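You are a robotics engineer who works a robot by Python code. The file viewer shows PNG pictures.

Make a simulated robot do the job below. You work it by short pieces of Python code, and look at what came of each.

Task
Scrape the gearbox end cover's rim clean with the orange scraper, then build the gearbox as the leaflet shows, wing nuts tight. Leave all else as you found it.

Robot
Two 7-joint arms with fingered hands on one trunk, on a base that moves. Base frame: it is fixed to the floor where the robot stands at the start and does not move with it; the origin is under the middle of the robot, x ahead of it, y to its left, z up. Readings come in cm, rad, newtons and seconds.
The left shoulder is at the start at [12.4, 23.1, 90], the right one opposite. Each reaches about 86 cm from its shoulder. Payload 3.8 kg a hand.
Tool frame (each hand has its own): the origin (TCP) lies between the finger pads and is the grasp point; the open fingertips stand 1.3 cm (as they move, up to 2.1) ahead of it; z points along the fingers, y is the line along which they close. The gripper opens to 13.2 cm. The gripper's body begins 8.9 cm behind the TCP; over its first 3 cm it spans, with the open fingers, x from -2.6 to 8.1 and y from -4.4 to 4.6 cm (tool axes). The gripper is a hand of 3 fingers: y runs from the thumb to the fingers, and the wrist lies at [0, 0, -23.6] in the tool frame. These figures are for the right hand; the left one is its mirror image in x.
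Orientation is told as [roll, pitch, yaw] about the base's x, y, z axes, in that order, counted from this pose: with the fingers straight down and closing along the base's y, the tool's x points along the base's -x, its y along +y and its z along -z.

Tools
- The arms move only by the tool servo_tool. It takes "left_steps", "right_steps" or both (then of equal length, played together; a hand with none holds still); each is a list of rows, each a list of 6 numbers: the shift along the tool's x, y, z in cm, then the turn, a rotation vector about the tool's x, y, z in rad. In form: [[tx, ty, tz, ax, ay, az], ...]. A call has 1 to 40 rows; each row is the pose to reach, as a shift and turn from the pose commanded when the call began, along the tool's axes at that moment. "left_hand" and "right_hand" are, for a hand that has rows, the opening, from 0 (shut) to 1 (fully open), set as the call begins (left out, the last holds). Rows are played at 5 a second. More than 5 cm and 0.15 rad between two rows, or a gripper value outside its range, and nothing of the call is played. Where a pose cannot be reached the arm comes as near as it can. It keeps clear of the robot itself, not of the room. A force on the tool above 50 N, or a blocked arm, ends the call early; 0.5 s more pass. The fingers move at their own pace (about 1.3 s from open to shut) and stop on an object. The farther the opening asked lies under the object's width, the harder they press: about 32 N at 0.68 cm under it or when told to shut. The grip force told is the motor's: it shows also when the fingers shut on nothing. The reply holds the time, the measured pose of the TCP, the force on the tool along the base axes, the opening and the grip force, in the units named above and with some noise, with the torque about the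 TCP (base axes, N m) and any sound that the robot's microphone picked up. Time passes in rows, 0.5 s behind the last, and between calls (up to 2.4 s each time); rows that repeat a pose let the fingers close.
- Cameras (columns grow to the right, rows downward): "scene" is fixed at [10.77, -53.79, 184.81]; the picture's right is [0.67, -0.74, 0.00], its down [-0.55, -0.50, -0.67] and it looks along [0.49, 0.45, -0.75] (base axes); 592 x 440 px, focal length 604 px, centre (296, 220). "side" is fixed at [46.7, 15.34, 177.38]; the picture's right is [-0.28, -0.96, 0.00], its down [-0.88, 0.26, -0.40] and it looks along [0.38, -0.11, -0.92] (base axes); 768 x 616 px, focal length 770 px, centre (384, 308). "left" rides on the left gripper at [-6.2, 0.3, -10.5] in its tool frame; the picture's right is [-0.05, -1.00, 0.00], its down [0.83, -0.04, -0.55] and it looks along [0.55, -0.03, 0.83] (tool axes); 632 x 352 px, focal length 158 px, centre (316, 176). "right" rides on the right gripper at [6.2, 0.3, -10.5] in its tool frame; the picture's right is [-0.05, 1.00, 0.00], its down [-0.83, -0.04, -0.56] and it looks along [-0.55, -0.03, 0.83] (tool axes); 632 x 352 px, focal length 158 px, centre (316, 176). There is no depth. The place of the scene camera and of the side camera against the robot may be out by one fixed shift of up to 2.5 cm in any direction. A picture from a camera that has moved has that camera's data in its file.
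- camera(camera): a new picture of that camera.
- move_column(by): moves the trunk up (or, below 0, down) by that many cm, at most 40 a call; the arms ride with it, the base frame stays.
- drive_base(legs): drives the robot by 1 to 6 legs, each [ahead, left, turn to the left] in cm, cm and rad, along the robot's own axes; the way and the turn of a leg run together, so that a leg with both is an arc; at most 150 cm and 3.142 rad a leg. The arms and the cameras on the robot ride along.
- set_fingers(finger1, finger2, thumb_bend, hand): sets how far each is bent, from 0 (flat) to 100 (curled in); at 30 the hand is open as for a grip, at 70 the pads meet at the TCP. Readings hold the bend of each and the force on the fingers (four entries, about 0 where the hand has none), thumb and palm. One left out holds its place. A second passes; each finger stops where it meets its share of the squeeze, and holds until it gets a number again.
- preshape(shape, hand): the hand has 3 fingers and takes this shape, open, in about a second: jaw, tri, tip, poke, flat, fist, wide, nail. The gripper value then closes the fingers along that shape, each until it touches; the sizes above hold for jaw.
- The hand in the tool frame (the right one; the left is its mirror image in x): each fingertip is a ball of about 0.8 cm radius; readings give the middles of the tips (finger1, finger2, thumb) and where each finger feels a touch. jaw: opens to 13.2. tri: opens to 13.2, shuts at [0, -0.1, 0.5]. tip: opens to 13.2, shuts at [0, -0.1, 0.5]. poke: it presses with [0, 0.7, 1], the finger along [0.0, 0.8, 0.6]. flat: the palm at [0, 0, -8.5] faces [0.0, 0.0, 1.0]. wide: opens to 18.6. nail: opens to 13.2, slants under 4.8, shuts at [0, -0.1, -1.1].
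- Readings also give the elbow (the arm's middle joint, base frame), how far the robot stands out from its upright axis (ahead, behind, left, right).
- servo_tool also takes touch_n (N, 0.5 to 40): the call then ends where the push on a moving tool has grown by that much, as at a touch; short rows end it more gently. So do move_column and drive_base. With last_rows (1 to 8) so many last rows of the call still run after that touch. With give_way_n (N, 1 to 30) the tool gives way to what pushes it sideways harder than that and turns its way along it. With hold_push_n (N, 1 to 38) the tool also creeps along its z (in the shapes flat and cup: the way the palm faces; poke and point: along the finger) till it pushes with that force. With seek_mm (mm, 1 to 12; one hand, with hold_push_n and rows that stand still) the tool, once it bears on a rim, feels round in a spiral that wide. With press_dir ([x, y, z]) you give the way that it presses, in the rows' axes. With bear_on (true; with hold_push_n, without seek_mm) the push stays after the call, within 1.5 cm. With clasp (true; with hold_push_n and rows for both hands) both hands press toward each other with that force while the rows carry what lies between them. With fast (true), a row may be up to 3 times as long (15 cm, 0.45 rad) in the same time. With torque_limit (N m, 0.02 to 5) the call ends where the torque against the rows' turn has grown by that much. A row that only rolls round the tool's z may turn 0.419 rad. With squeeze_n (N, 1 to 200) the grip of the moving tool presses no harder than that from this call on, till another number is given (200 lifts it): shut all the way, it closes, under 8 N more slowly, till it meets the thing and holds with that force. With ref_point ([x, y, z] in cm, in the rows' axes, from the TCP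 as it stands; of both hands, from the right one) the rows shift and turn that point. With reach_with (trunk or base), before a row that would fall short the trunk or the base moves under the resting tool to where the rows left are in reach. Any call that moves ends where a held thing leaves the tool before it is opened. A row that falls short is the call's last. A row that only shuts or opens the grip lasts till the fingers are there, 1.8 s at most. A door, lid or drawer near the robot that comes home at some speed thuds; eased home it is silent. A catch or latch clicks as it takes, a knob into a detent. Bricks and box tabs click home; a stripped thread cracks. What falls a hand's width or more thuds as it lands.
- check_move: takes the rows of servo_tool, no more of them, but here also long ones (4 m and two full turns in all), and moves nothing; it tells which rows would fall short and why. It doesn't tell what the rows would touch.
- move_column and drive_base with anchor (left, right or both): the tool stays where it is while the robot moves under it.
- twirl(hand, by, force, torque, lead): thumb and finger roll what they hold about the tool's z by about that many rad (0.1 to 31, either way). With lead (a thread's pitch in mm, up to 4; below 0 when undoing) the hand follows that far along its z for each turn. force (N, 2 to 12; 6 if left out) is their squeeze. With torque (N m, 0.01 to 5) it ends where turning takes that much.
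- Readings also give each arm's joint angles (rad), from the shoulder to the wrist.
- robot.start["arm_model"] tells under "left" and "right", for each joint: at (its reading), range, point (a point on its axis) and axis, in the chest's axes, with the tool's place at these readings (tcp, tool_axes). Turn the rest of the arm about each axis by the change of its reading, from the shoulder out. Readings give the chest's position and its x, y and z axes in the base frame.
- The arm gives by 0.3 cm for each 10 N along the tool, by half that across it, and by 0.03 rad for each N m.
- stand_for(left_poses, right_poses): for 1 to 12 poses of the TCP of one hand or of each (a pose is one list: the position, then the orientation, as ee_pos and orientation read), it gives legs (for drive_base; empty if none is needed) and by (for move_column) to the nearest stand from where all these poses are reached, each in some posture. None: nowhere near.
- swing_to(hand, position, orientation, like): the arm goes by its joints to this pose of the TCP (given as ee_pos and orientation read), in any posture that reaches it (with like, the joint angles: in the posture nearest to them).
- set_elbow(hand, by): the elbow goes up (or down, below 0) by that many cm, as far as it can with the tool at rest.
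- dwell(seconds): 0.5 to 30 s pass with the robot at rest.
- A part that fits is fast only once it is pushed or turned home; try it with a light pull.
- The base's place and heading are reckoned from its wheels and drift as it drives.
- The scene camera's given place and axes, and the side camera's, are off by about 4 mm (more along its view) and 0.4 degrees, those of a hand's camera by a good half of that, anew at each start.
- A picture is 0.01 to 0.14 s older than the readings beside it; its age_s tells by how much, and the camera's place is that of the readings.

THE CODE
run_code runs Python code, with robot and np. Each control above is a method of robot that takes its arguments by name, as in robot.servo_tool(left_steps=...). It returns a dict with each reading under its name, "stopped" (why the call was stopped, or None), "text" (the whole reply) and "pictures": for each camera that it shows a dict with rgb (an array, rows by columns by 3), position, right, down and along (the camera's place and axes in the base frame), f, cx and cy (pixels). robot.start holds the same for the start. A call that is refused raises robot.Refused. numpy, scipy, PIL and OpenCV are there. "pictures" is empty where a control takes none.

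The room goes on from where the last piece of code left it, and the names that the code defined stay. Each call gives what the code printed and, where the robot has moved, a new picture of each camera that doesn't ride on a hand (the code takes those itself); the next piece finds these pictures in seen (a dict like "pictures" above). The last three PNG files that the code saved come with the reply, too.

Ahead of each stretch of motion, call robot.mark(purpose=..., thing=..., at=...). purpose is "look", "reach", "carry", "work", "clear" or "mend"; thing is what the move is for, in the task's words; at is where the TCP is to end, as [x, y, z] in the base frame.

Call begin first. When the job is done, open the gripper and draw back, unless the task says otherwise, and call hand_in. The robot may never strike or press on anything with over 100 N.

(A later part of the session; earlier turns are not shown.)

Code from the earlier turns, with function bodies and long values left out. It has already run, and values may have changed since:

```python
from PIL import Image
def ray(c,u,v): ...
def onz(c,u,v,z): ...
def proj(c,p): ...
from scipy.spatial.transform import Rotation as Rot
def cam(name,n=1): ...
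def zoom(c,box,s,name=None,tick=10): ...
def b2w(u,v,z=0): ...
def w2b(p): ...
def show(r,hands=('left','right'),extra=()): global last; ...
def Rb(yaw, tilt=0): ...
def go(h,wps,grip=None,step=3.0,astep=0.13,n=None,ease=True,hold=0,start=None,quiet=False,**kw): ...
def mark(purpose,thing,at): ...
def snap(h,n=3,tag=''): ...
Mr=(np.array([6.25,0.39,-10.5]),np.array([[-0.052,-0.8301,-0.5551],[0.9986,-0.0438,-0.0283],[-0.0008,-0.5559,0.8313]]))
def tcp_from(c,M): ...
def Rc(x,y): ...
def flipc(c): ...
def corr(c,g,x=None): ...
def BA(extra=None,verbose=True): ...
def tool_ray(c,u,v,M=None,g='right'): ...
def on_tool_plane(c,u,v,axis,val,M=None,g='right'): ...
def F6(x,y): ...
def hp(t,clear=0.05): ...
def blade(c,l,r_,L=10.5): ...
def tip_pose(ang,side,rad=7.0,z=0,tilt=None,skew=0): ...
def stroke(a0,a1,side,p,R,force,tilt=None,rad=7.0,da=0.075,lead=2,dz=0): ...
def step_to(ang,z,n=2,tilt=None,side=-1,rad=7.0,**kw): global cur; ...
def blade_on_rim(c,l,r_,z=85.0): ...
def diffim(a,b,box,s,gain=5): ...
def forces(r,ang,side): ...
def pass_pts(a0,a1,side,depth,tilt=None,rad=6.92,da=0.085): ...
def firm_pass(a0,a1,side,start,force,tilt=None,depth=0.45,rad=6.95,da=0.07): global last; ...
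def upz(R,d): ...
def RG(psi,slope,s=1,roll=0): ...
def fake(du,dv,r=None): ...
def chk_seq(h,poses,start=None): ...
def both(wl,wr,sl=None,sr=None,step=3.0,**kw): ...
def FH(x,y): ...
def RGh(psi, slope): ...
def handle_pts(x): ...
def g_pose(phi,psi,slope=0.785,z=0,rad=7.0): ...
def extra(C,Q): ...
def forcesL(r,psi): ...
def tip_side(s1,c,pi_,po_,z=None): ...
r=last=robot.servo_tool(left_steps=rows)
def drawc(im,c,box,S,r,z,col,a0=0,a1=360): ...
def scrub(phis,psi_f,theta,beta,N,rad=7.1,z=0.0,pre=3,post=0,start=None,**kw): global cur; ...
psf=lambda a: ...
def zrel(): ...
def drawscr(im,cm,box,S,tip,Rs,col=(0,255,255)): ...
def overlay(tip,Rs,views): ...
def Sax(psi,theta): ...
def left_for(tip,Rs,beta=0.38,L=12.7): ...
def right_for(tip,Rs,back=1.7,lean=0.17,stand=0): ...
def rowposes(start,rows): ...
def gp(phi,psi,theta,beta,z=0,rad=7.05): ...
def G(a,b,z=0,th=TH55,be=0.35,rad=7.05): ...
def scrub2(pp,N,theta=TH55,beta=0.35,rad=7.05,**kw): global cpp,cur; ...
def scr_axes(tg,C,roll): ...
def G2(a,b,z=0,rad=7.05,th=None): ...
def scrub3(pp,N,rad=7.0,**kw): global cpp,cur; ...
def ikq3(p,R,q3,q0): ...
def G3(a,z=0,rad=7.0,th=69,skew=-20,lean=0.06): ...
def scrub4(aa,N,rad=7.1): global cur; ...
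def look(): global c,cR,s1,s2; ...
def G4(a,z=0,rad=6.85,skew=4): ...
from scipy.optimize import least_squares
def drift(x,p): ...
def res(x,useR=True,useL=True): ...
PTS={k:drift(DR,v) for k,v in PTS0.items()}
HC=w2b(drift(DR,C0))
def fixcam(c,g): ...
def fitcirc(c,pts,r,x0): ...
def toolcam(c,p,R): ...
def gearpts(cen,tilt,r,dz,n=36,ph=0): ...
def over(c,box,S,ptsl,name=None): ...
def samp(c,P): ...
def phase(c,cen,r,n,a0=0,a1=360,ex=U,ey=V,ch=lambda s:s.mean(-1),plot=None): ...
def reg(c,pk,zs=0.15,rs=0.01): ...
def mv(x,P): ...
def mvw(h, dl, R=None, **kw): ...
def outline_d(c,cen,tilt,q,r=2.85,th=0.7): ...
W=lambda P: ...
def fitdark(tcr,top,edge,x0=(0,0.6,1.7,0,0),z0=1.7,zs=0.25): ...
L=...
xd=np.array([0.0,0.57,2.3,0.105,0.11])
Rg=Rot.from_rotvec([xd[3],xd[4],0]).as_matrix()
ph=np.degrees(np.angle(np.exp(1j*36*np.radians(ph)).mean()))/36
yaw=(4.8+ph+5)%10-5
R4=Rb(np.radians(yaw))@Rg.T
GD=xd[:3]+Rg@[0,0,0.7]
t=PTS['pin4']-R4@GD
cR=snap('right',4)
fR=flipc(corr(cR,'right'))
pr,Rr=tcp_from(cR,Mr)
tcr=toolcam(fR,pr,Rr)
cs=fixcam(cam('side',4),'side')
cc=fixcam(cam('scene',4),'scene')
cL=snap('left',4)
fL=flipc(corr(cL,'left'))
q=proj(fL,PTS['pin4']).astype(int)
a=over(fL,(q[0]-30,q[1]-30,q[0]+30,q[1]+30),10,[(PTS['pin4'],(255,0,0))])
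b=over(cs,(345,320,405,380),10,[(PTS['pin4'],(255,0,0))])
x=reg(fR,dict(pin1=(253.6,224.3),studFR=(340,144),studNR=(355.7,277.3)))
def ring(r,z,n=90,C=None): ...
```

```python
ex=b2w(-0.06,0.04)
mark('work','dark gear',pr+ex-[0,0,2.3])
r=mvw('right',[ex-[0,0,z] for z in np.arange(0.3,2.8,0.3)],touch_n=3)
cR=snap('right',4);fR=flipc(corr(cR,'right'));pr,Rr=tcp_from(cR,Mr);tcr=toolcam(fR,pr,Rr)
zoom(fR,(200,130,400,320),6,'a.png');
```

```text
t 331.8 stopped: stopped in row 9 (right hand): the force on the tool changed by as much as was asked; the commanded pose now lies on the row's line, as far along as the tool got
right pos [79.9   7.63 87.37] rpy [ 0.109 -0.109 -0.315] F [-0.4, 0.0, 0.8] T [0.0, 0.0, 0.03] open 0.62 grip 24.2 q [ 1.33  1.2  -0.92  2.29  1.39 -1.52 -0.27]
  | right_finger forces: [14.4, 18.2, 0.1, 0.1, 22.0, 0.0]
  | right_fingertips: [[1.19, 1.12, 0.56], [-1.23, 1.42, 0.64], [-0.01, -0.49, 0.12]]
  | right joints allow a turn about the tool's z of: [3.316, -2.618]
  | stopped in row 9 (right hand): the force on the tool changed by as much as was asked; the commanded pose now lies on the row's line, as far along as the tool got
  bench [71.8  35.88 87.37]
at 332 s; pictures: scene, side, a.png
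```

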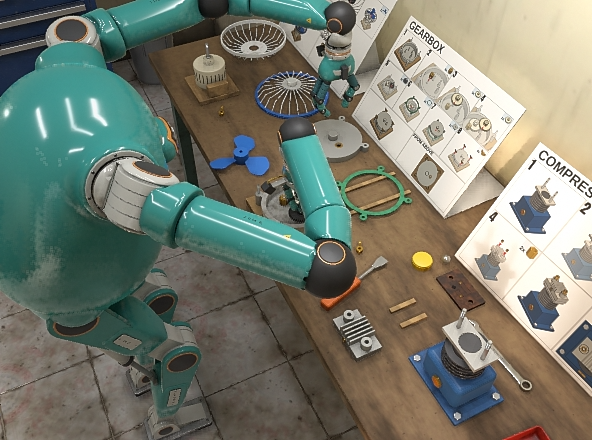

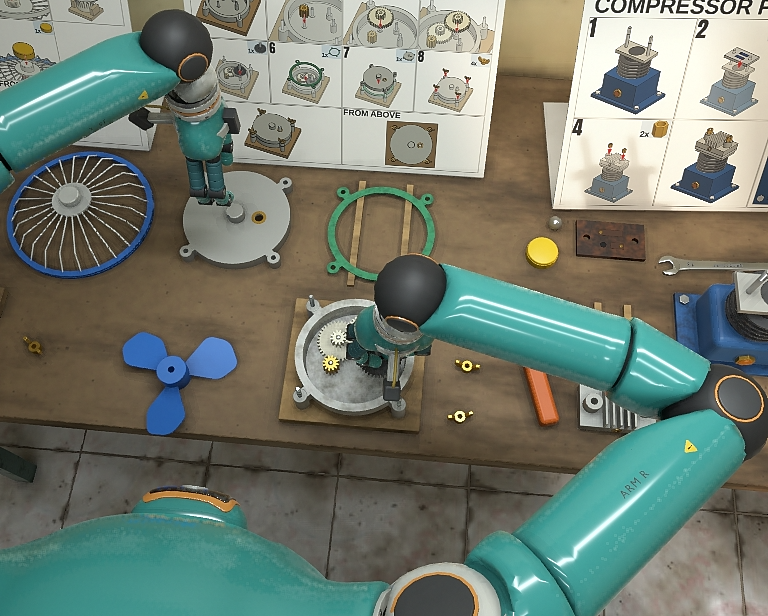

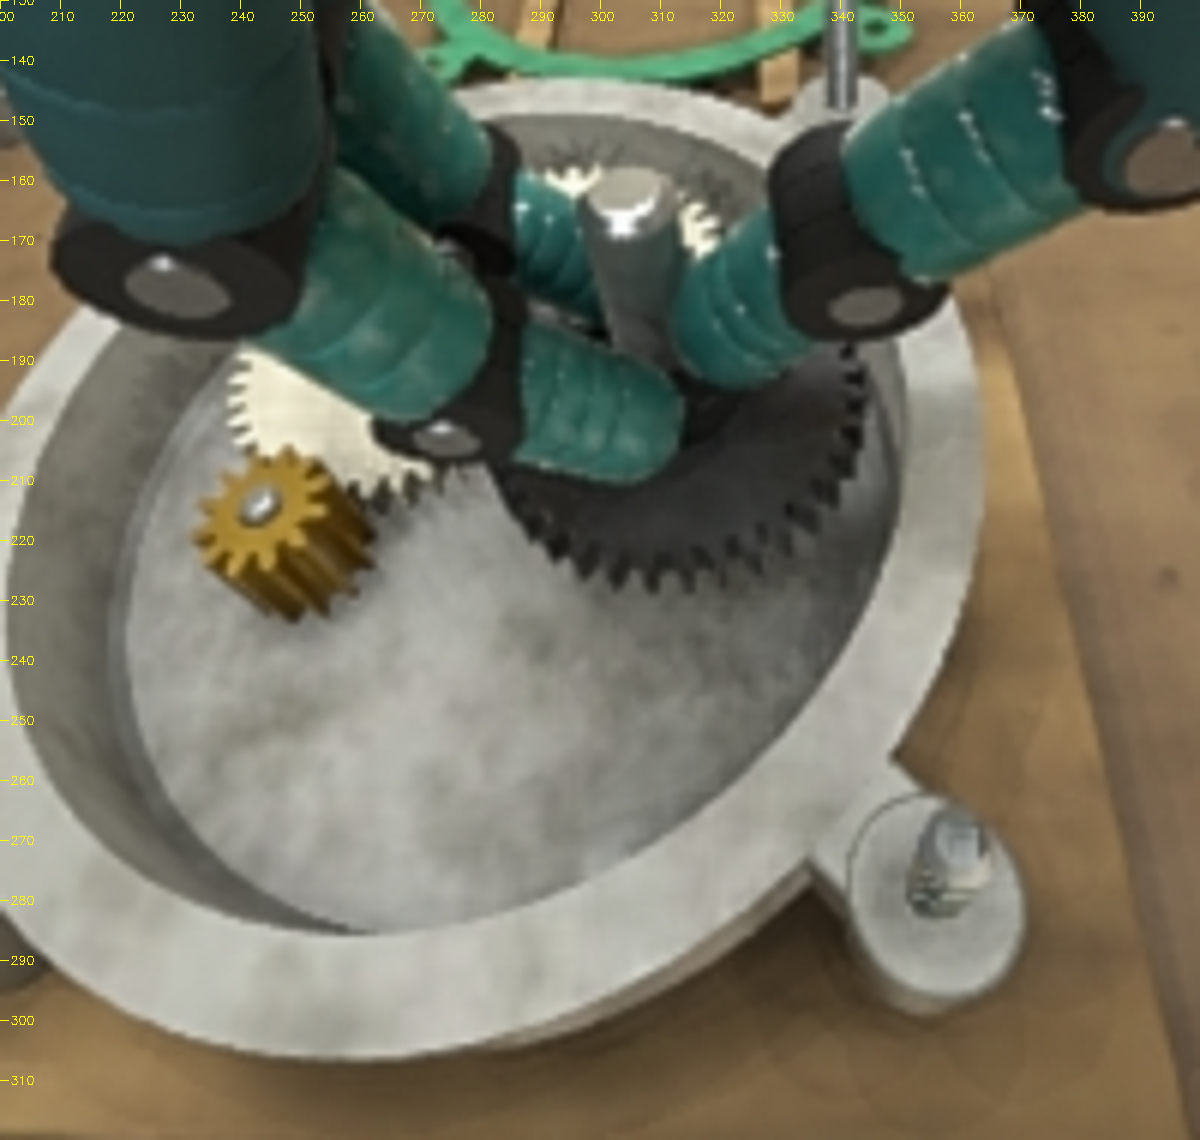

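```python
mark('clear','dark gear',pr+[0,0,6])
r=mvw('right',[[0,0,0]]*2+[[0,0,0.6],[0,0,3],[0,0,6]],right_hand=0.27)
cR=snap('right',4);fR=flipc(corr(cR,'right'));pr,Rr=tcp_from(cR,Mr);cD=cR
zoom(fR,(220,150,390,310),7,'a.png');
cs=fixcam(cam('side',4),'side')
zoom(cs,(315,170,450,300),8,'b.png');
```

```text
t 333.9 stopped: None
right pos [79.96  7.57 93.06] rpy [ 0.109 -0.109 -0.315] F [-0.3, -0.6, -0.5] T [0.02, -0.02, 0.0] open 3.55 grip 0.1 q [ 1.44  1.23 -0.84  2.28  1.55 -1.6  -0.26]
  | right_finger forces: [0.1, 0.0, 0.0, 0.0, 0.1, 0.1]
  | right_fingertips: [[1.17, 2.58, 0.47], [-1.15, 2.63, 0.55], [0.08, -2.64, 0.47]]
  | right joints allow a turn about the tool's z of: [3.142, -2.618]
  bench [71.88 35.84 93.06]
at 334 s; pictures: scene, side, a.png, b.png
```

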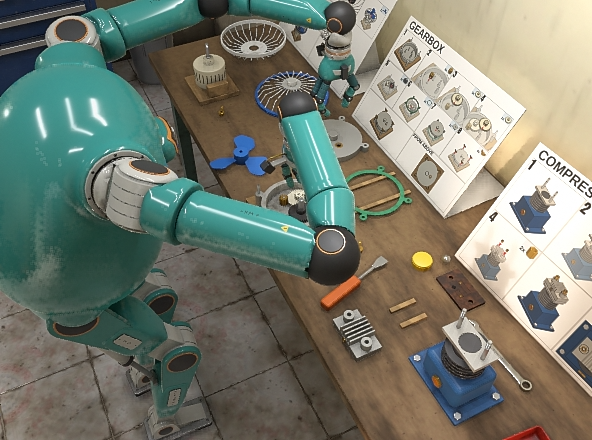

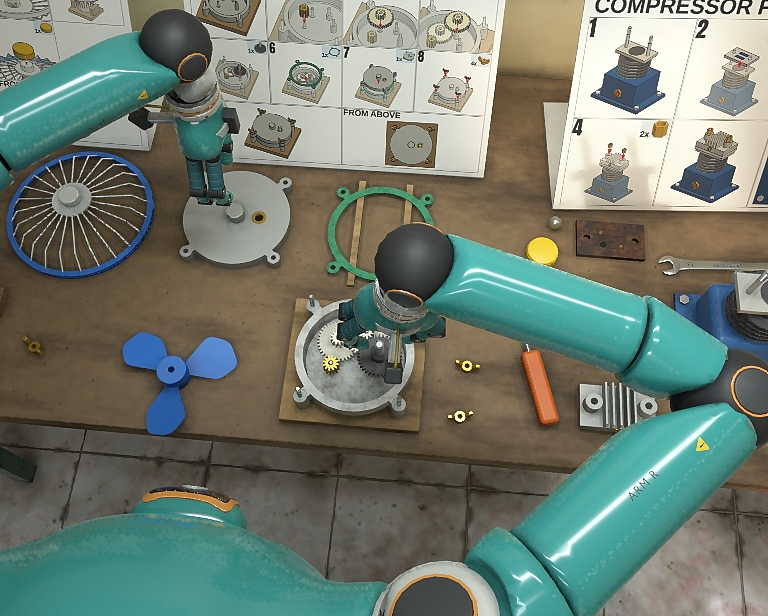

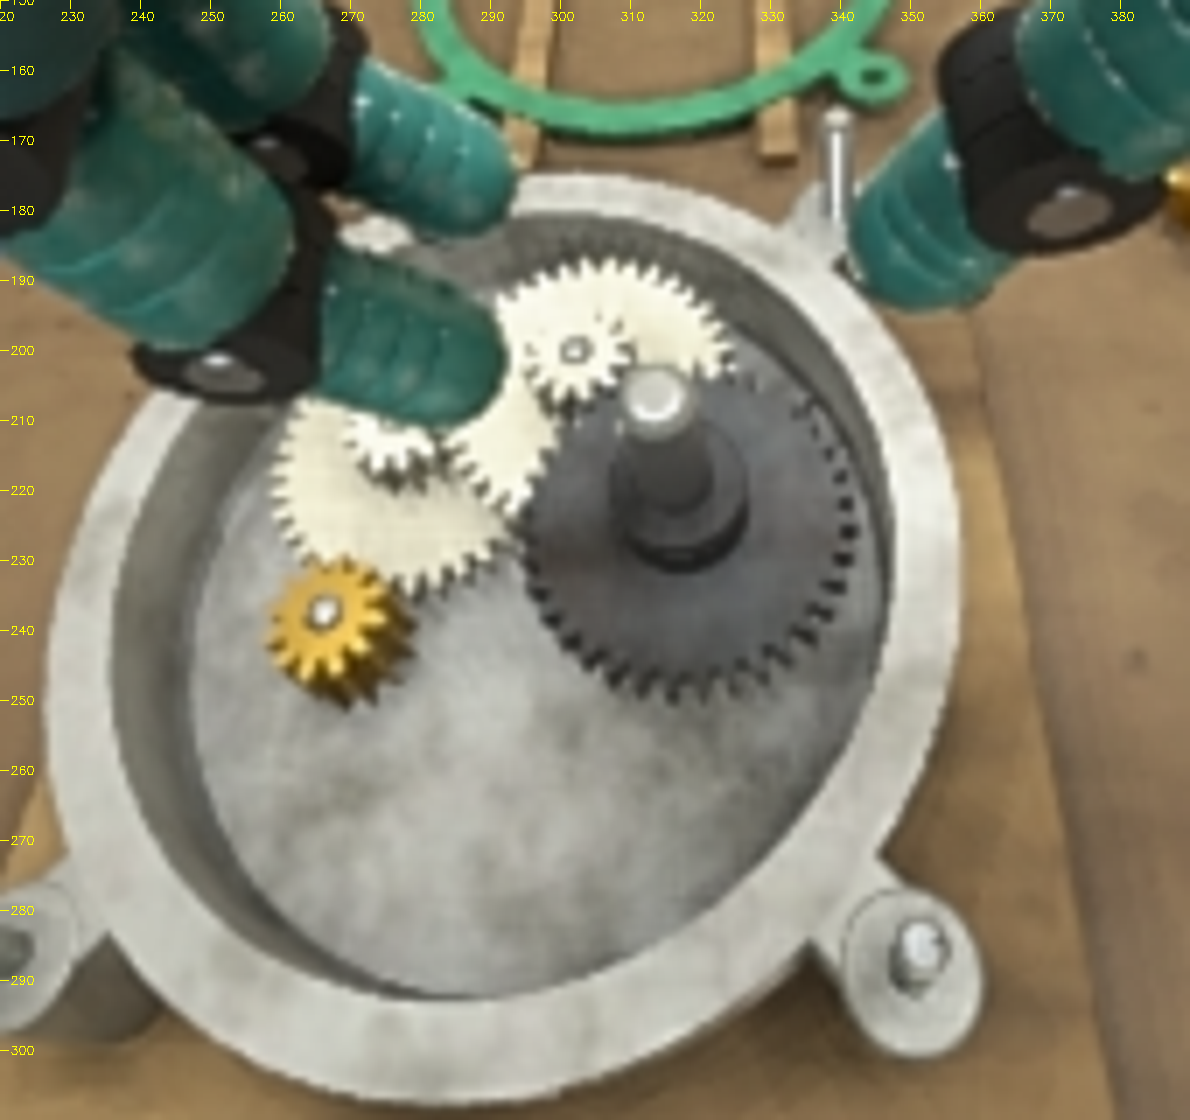

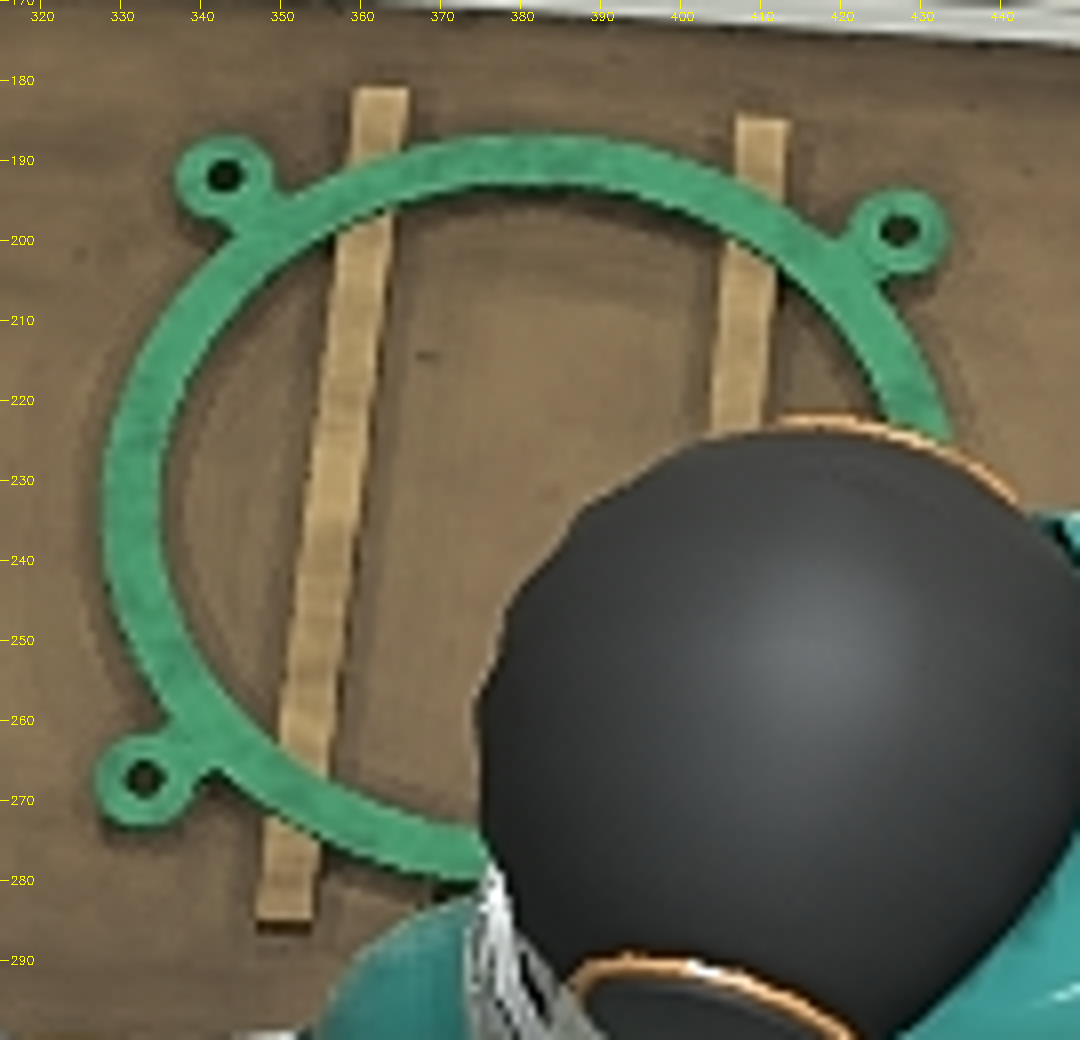

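```python
x=reg(fR,dict(pin1=(266.3,237.3),pin3=(302.3,199.9),studFR=(339.6,166.8),studNR=(351.7,285.2)))
print(proj(fR,mv(x,PTS['sh4']+[0,0,4.63])),'seen 313.7,206.7')
GK=sum(PTS[k] for k in('gkNL','gkNR','gkFL','gkFR'))/4;print(w2b(GK))
mark('reach','gasket',GK)
Rk=Rb(np.radians(-0.8))
r=go('right',[(b2w(78,36.6,94),Rb(np.radians(2),0.06)),(b2w(89,38,92),Rk),(GK+[0,0,6.5],Rk)],step=3,grip=1.0)
r=robot.preshape(shape='wide',hand='right');show(r,('right',),extra=('right_fingertips','right_bend'))
cR=snap('right',4);fR=flipc(corr(cR,'right'));pr,Rr=tcp_from(cR,Mr);tcr=toolcam(fR,pr,Rr)
cL=snap('left',4);fL=flipc(corr(cL,'left'))
over(fR,(130,60,500,330),3,[(np.array([PTS[k] for k in('gkNL','gkNR','gkFL','gkFR')]),(255,0,0))],'a.png');
Image.fromarray(fL['rgb']).resize((1264,704),Image.BICUBIC).save('b.png')
```

```text
shift [-0.09 -0.05 -0.04  0.01] res [ 0.3 -0.   0.1 -0.2 -0.2 -0.2 -0.1  0.2]
[314.07 206.52] seen 313.7,206.7
[92.13 38.19 81.08]
t 336.4 stopped: None
right pos [99.45  2.64 87.84] rpy [-0.007  0.002 -0.378] F [-0.6, 0.3, -1.3] T [0.02, 0.01, 0.01] open 13.21 grip 0.0 q [ 1.67  0.75 -1.1   1.22  1.43 -1.63 -0.74]
  | right_bend: [30.0, 30.0, 30.0]
  | right_finger forces: [0.0, 0.1, 0.0, 0.0, 0.0, 0.0]
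  | right_fingertips: [[1.17, 7.38, 0.51], [-1.24, 7.36, 0.42], [-0.05, -7.5, 0.32]]
  | right joints allow a turn about the tool's z of: [3.84, -2.269]
  bench [91.83 38.26 87.84] rows 10
t 337.3 stopped: None
right pos [99.43  2.63 87.85] rpy [-0.007  0.002 -0.378] F [-0.3, 0.3, 0.5] T [-0.01, 0.0, -0.01] open 18.47 grip 0.0 q [ 1.67  0.75 -1.1   1.23  1.43 -1.63 -0.74]
  | right_bend: [3.0, 4.0, 0.0]
  | right_fingertips: [[1.22, 10.02, -1.17], [-1.13, 10.07, -1.22], [-0.03, -10.04, -1.51]]
at 337 s; pictures: scene, side, a.png, b.png
```

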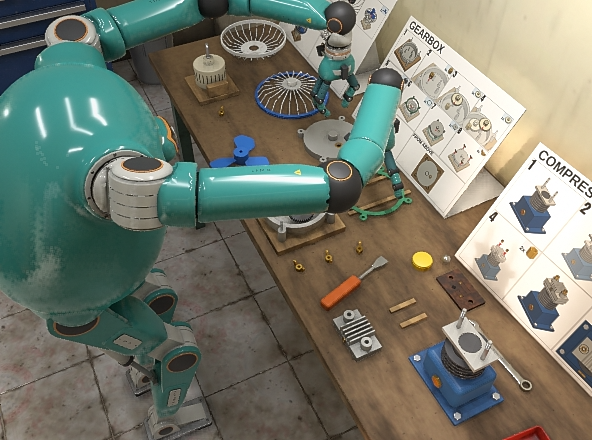

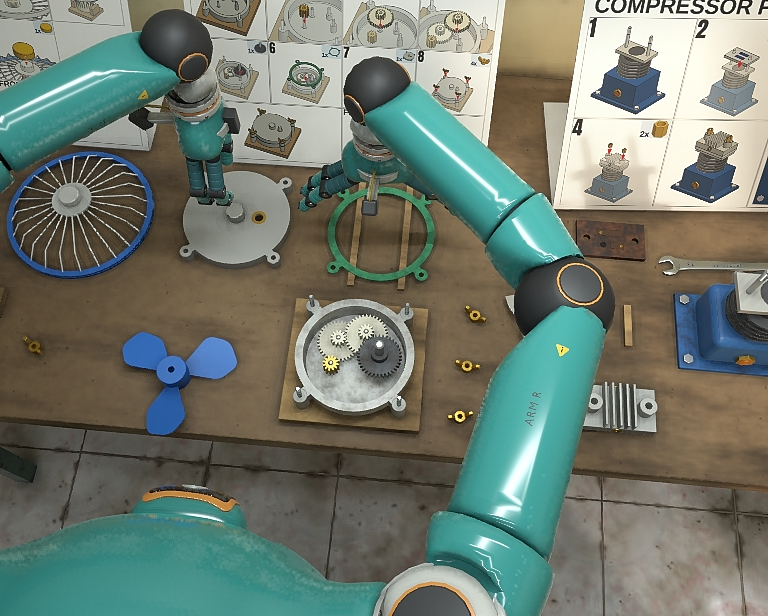

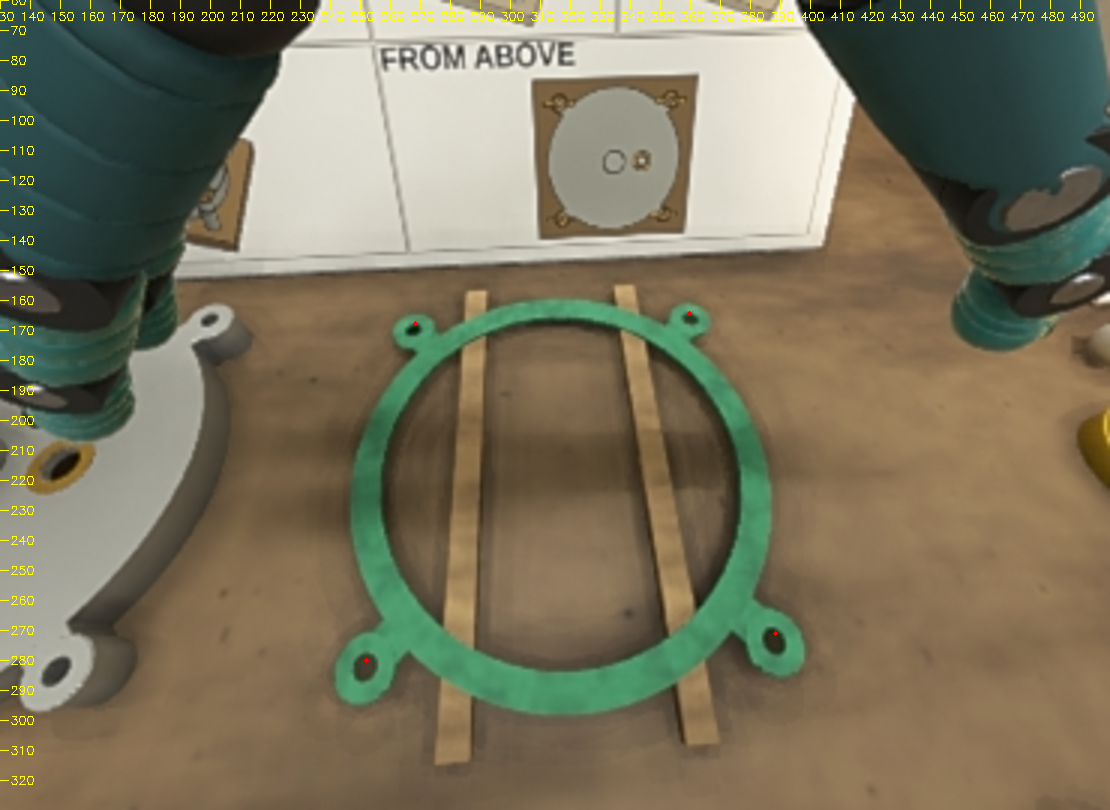

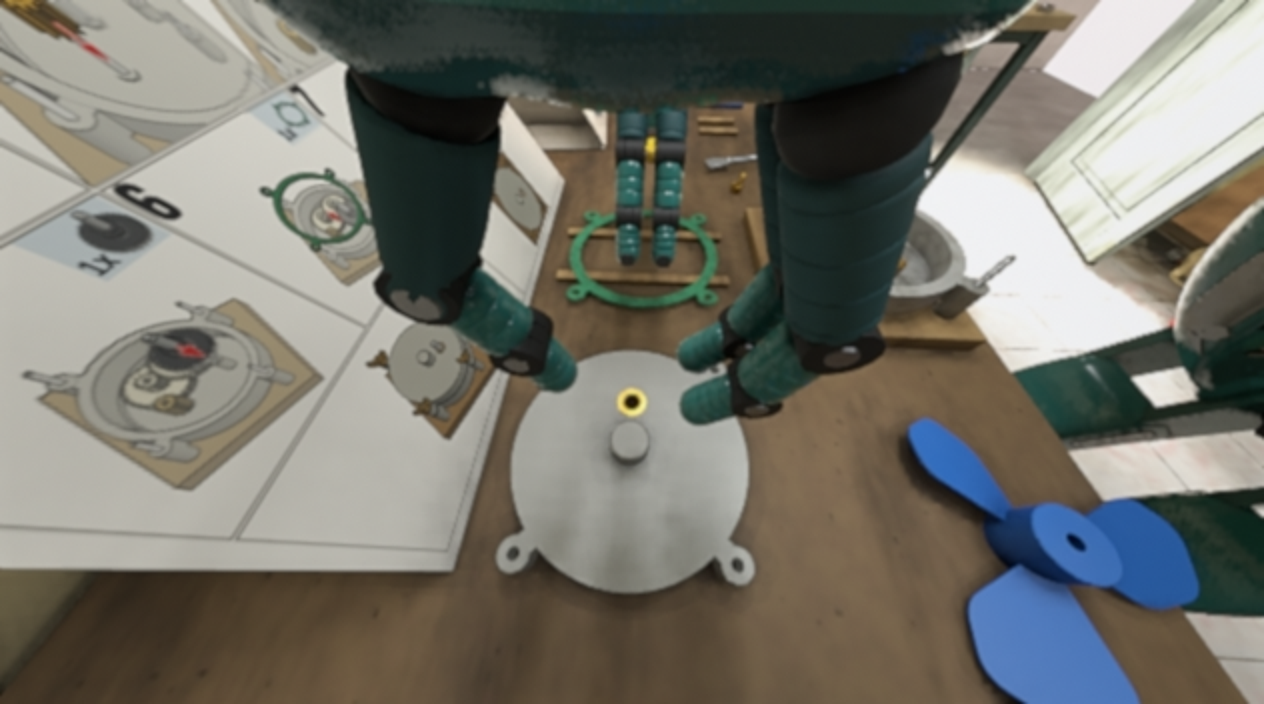

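```python
SQ={'FL':(1,1),'FR':(1,-1),'NL':(-1,1),'NR':(-1,-1)}
def fitsq(c,pk,x0,half=6.155,tilt=False,z0=None,zs=1):
    def pts(x,k): return b2w(x[0],x[1],x[2])+Rot.from_rotvec(b2w(x[4],x[5],0) if tilt else [0,0,0]).apply(Rot.from_euler('z',x[3]).apply(b2w(half*SQ[k][0],half*SQ[k][1],0)))
    def f(x):
        r=[]
        for k,q in pk.items(): r+=list(proj(c,pts(x,k))-q)
        return np.array(r+([0.5*(x[2]-z0)/zs] if z0 else []))
    s=least_squares(f,list(x0)+[0]+([0,0] if tilt else []));print(np.round(s.x[:3],2),np.round(np.degrees(s.x[3:]),2),np.round(s.fun,1));return s.x
print([np.round(np.linalg.norm((PTS['stud'+a]-PTS['stud'+b])[:2]),2) for a,b in(('FL','FR'),('NL','NR'),('FL','NL'),('FR','NR'))])
xg=fitsq(fR,dict(FL=(267.8,169.8),FR=(360.2,166),NL=(251.8,282),NR=(388.2,273.2)),w2b(GK))
g=b2w(*xg[:3]);print(Rr.T@(g-pr))
d=g-Rr@[0.1,0.1,0]-pr;d[2]=-5.9
print(w2b(d))
r=mvw('right',[d*f*[1.6,1.6,1] if f<0.6 else [d[0],d[1],d[2]*f] for f in(0.15,0.4,0.65,0.87,1)],right_hand=0.88)
cR=snap('right',4);fR=flipc(corr(cR,'right'));pr,Rr=tcp_from(cR,Mr);tcr=toolcam(fR,pr,Rr)
cL=snap('left',4);fL=flipc(corr(cL,'left'))
zoom(fR,(150,100,490,320),4,'a.png');zoom(fL,(270,95,380,175),9,'b.png');
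```

```text
[np.float64(12.27), np.float64(12.3), np.float64(12.31), np.float64(12.38)]
[91.92 38.22 80.95] [-0.79] [ 0.  -0.2 -0.1  0.1  0.   0.   0.   0. ]
[-0.06  0.09  6.77]
[ 0.15 -0.07 -5.9 ]
t 338.7 stopped: None
right pos [99.8   2.76 81.64] rpy [-0.007  0.002 -0.378] F [-0.4, 0.1, 0.6] T [-0.04, 0.0, 0.01] open 16.4 grip 0.2 q [ 1.6   0.71 -1.15  1.17  1.39 -1.53 -0.77]
  | right_finger forces: [0.0, 0.1, 0.0, 0.0, 0.0, 0.0]
  | right_fingertips: [[1.16, 8.84, -0.54], [-1.17, 8.96, -0.54], [0.02, -9.01, -0.59]]
  | right joints allow a turn about the tool's z of: [3.84, -2.094]
  bench [92.12 38.5  81.64]
at 339 s; pictures: scene, side, a.png, b.png
```

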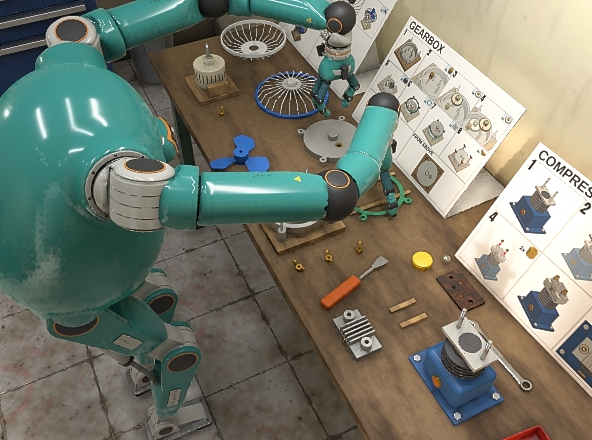

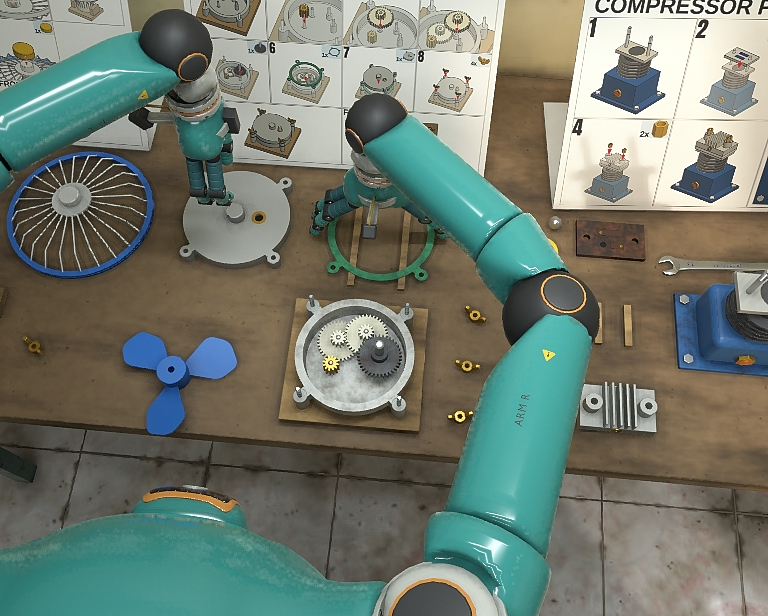

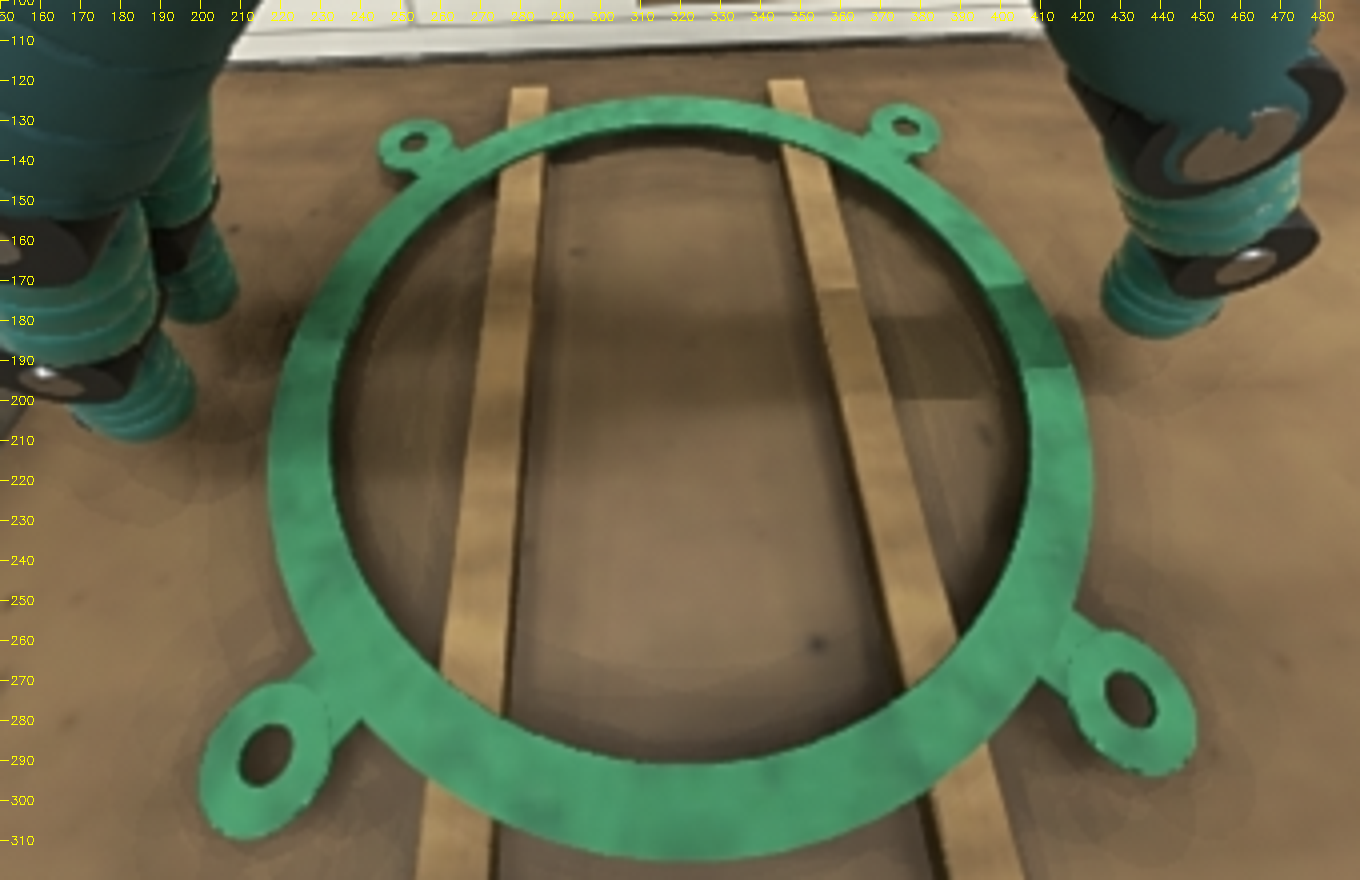

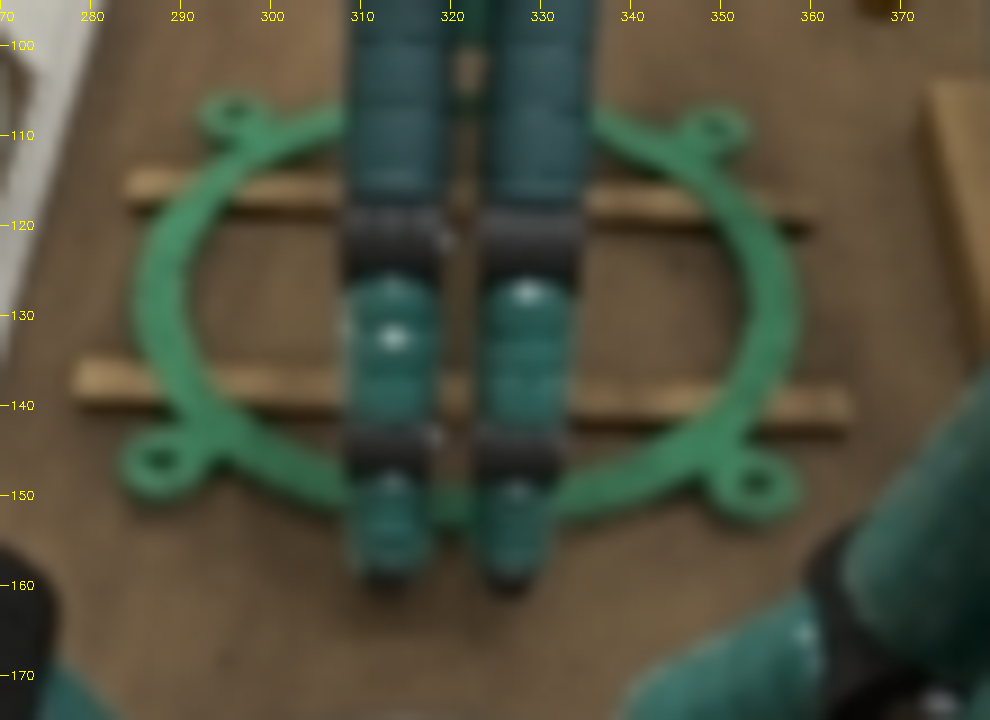

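```python
xg=fitsq(fR,dict(FL=(253.5,135.6),FR=(376.6,131.5),NL=(216.3,288.8),NR=(432.6,274.7)),w2b(GK))
g=b2w(*xg[:3]);gt=Rr.T@(g-pr);print(gt,[np.round(onz(fR,u,v,xg[2])-onz(fR,216.3,288.8,xg[2]),2) for u,v in((209.7,290),(223,287))])
print([proj(tcr,np.array(x)) for x in last['right_fingertips']])
d=Rr@np.array([gt[0]-0.1,gt[1]-0.15,0]);print(d)
r=mvw('right',[d*min(1,z/0.5)-[0,0,z] for z in np.arange(0.25,1.8,0.2)],touch_n=2)
cR=snap('right',4);fR=flipc(corr(cR,'right'));pr,Rr=tcp_from(cR,Mr);tcr=toolcam(fR,pr,Rr)
zoom(fR,(150,100,490,320),4,'a.png');
```

```text
[91.73 38.35 80.87] [-0.79] [-0.1 -0.2 -0.2  0.3  0.  -0.1  0.1  0. ]
[ 0.25 -0.07  0.64] [array([0.1 , 0.33, 0.  ]), array([-0.07, -0.34,  0.  ])]
[array([188.64, 196.97]), array([199.06, 169.05]), array([439.67, 170.05])]
[-0.22 -0.15  0.  ]
t 340.9 stopped: None
right pos [99.63  2.35 80.2 ] rpy [-0.006  0.002 -0.377] F [-0.4, -0.1, 1.4] T [0.07, -0.01, 0.02] open 16.48 grip 0.1 q [ 1.58  0.7  -1.15  1.17  1.38 -1.5  -0.77]
  | right_finger forces: [0.6, 0.8, 0.0, 0.0, 0.3, 0.2]
  | right_fingertips: [[1.21, 8.98, -0.41], [-1.17, 8.96, -0.54], [0.02, -9.01, -0.59]]
  | right joints allow a turn about the tool's z of: [3.84, -2.094]
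  bench [92.11 38.05 80.2 ]
at 341 s; pictures: scene, side, a.png
```

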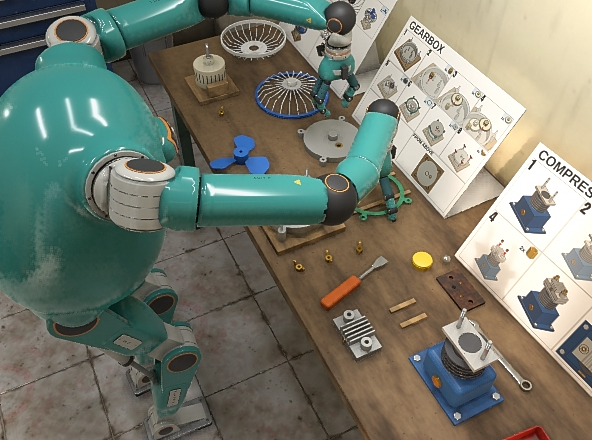

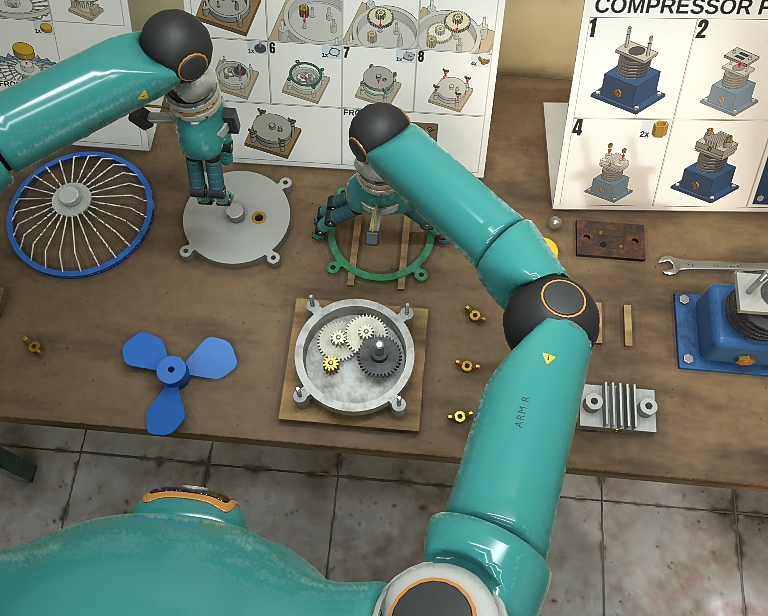

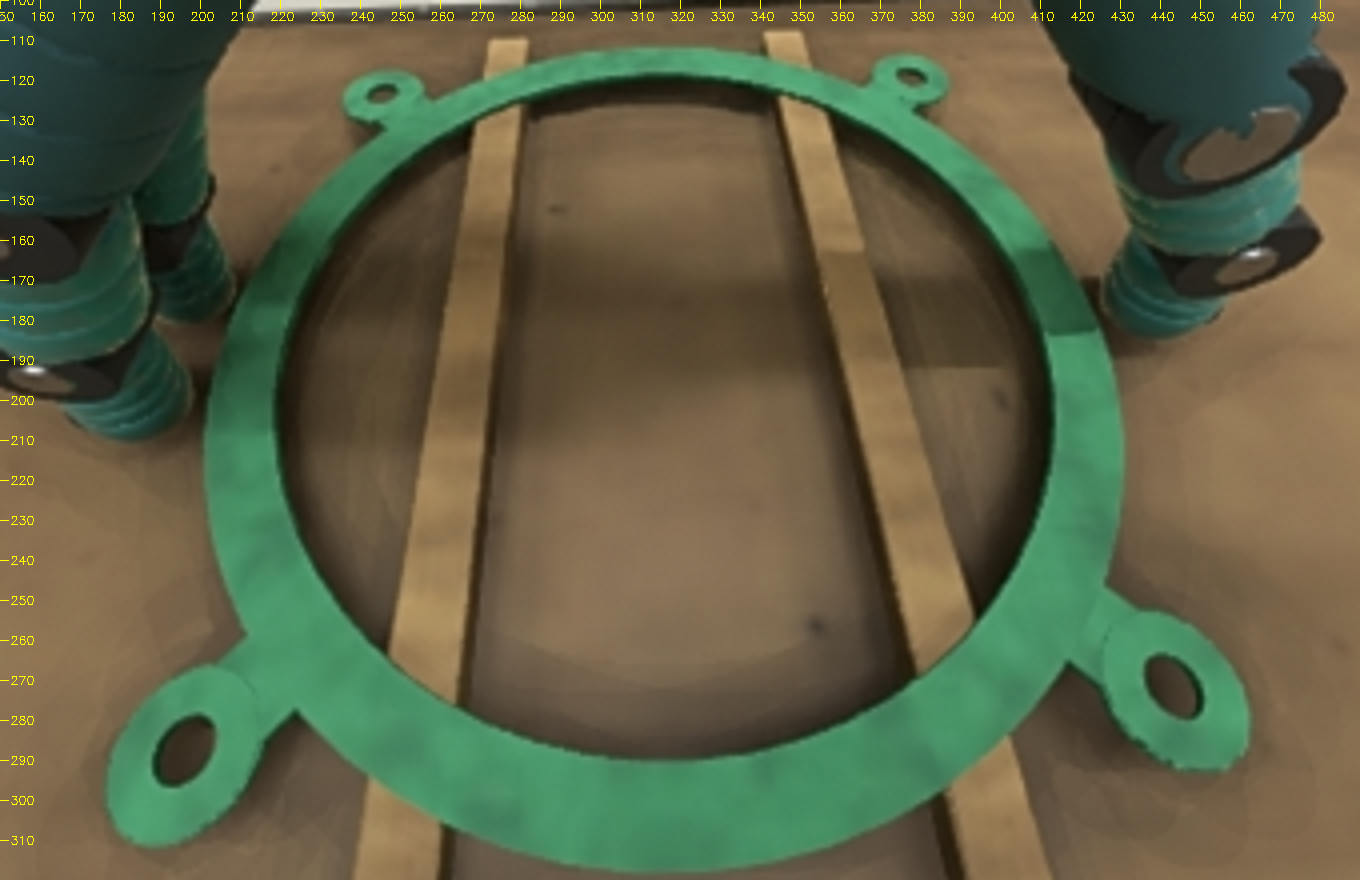

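```python
xg=fitsq(fR,dict(FL=(245.6,123.2),FR=(377.8,118.9),NL=(196.2,287.4),NR=(443.4,271.6)),w2b(GK))
print(Rr.T@(b2w(*xg[:3])-pr))
r=mvw('right',[[0,0,0.3],[0,0,0.42],[0,0,0.42],[0,0,0.42],[0,0,0.42],[0,0,0.42]],right_hand=0.7,squeeze_n=7)
cR=snap('right',4);fR=flipc(corr(cR,'right'));pr,Rr=tcp_from(cR,Mr);tcr=toolcam(fR,pr,Rr)
zoom(fR,(150,100,490,320),4,'a.png');
```

```text
[91.87 38.27 81.06] [-0.83] [-0.1 -0.2  0.2  0.3 -0.   0.1 -0.  -0.1]
[ 0.14  0.21 -0.76]
t 342.3 stopped: None
right pos [99.66  2.55 80.78] rpy [-0.002 -0.002 -0.376] F [-0.5, 0.7, 4.1] T [0.03, -0.03, -0.02] open 14.66 grip 6.9 q [ 1.58  0.71 -1.15  1.18  1.38 -1.51 -0.77]
  | right_finger forces: [3.0, 4.1, 0.0, 0.1, 6.1, 0.0]
  | right_fingertips: [[1.11, 8.19, -0.09], [-1.21, 8.21, 0.13], [-0.05, -8.25, -0.07]]
  | right joints allow a turn about the tool's z of: [3.84, -2.094]
  bench [92.06 38.25 80.78]
at 342 s; pictures: scene, side, a.png
```

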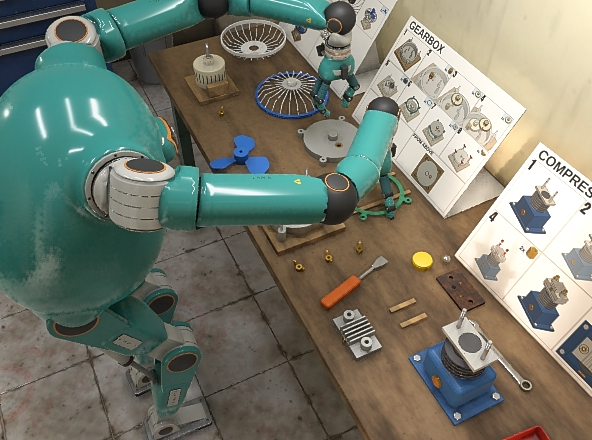

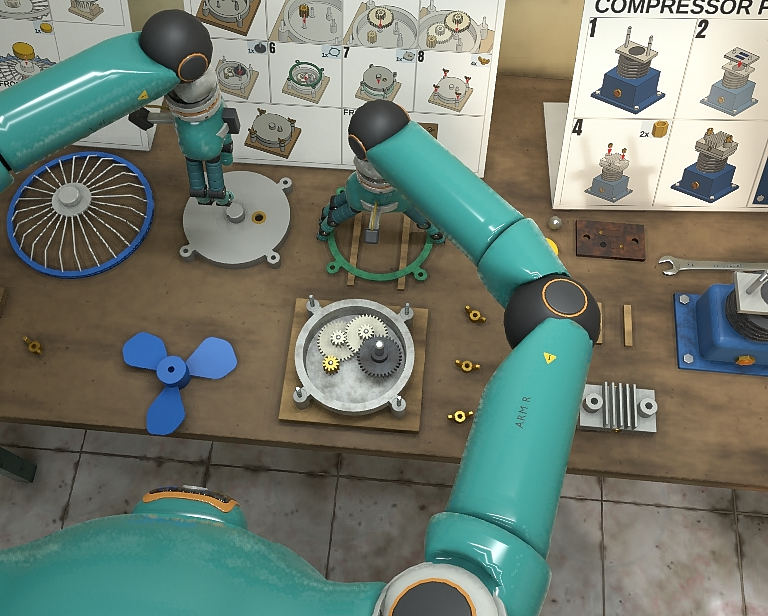

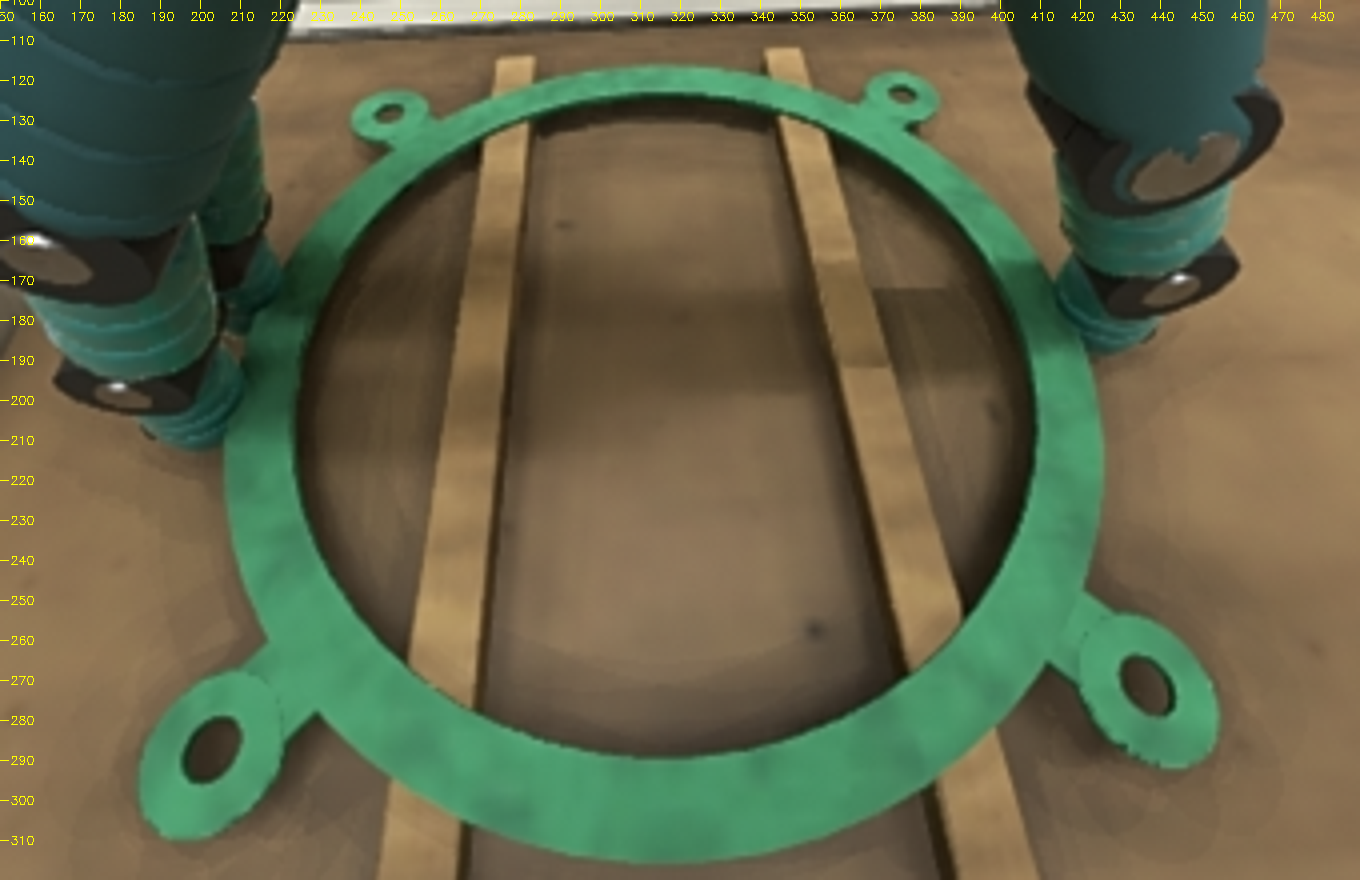

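```python
mark('carry','gasket',b2w(*HC))
r=mvw('right',[[0,0,0.4],[0,0,1.3],[0,0,3],[0,0,5.5],b2w(-0.8,0,8),b2w(-2,0.1,9.7)])
cR=snap('right',4);fR=flipc(corr(cR,'right'));pr,Rr=tcp_from(cR,Mr);tcr=toolcam(fR,pr,Rr)
zoom(fR,(150,100,490,340),4,'a.png');
```

```text
t 344.1 stopped: None
right pos [97.61  3.34 90.35] rpy [-0.006  0.    -0.376] F [-0.5, 0.3, -0.5] T [-0.01, -0.02, -0.01] open 14.61 grip 7.0 q [ 1.69  0.82 -1.09  1.36  1.48 -1.67 -0.66]
  | right_finger forces: [2.5, 3.4, 0.1, 0.0, 6.1, 0.0]
  | right_fingertips: [[1.16, 8.16, 0.1], [-1.21, 8.21, 0.13], [-0.05, -8.25, -0.07]]
  | right joints allow a turn about the tool's z of: [3.665, -2.269]
  bench [89.87 38.25 90.35]
at 344 s; pictures: scene, side, a.png
```

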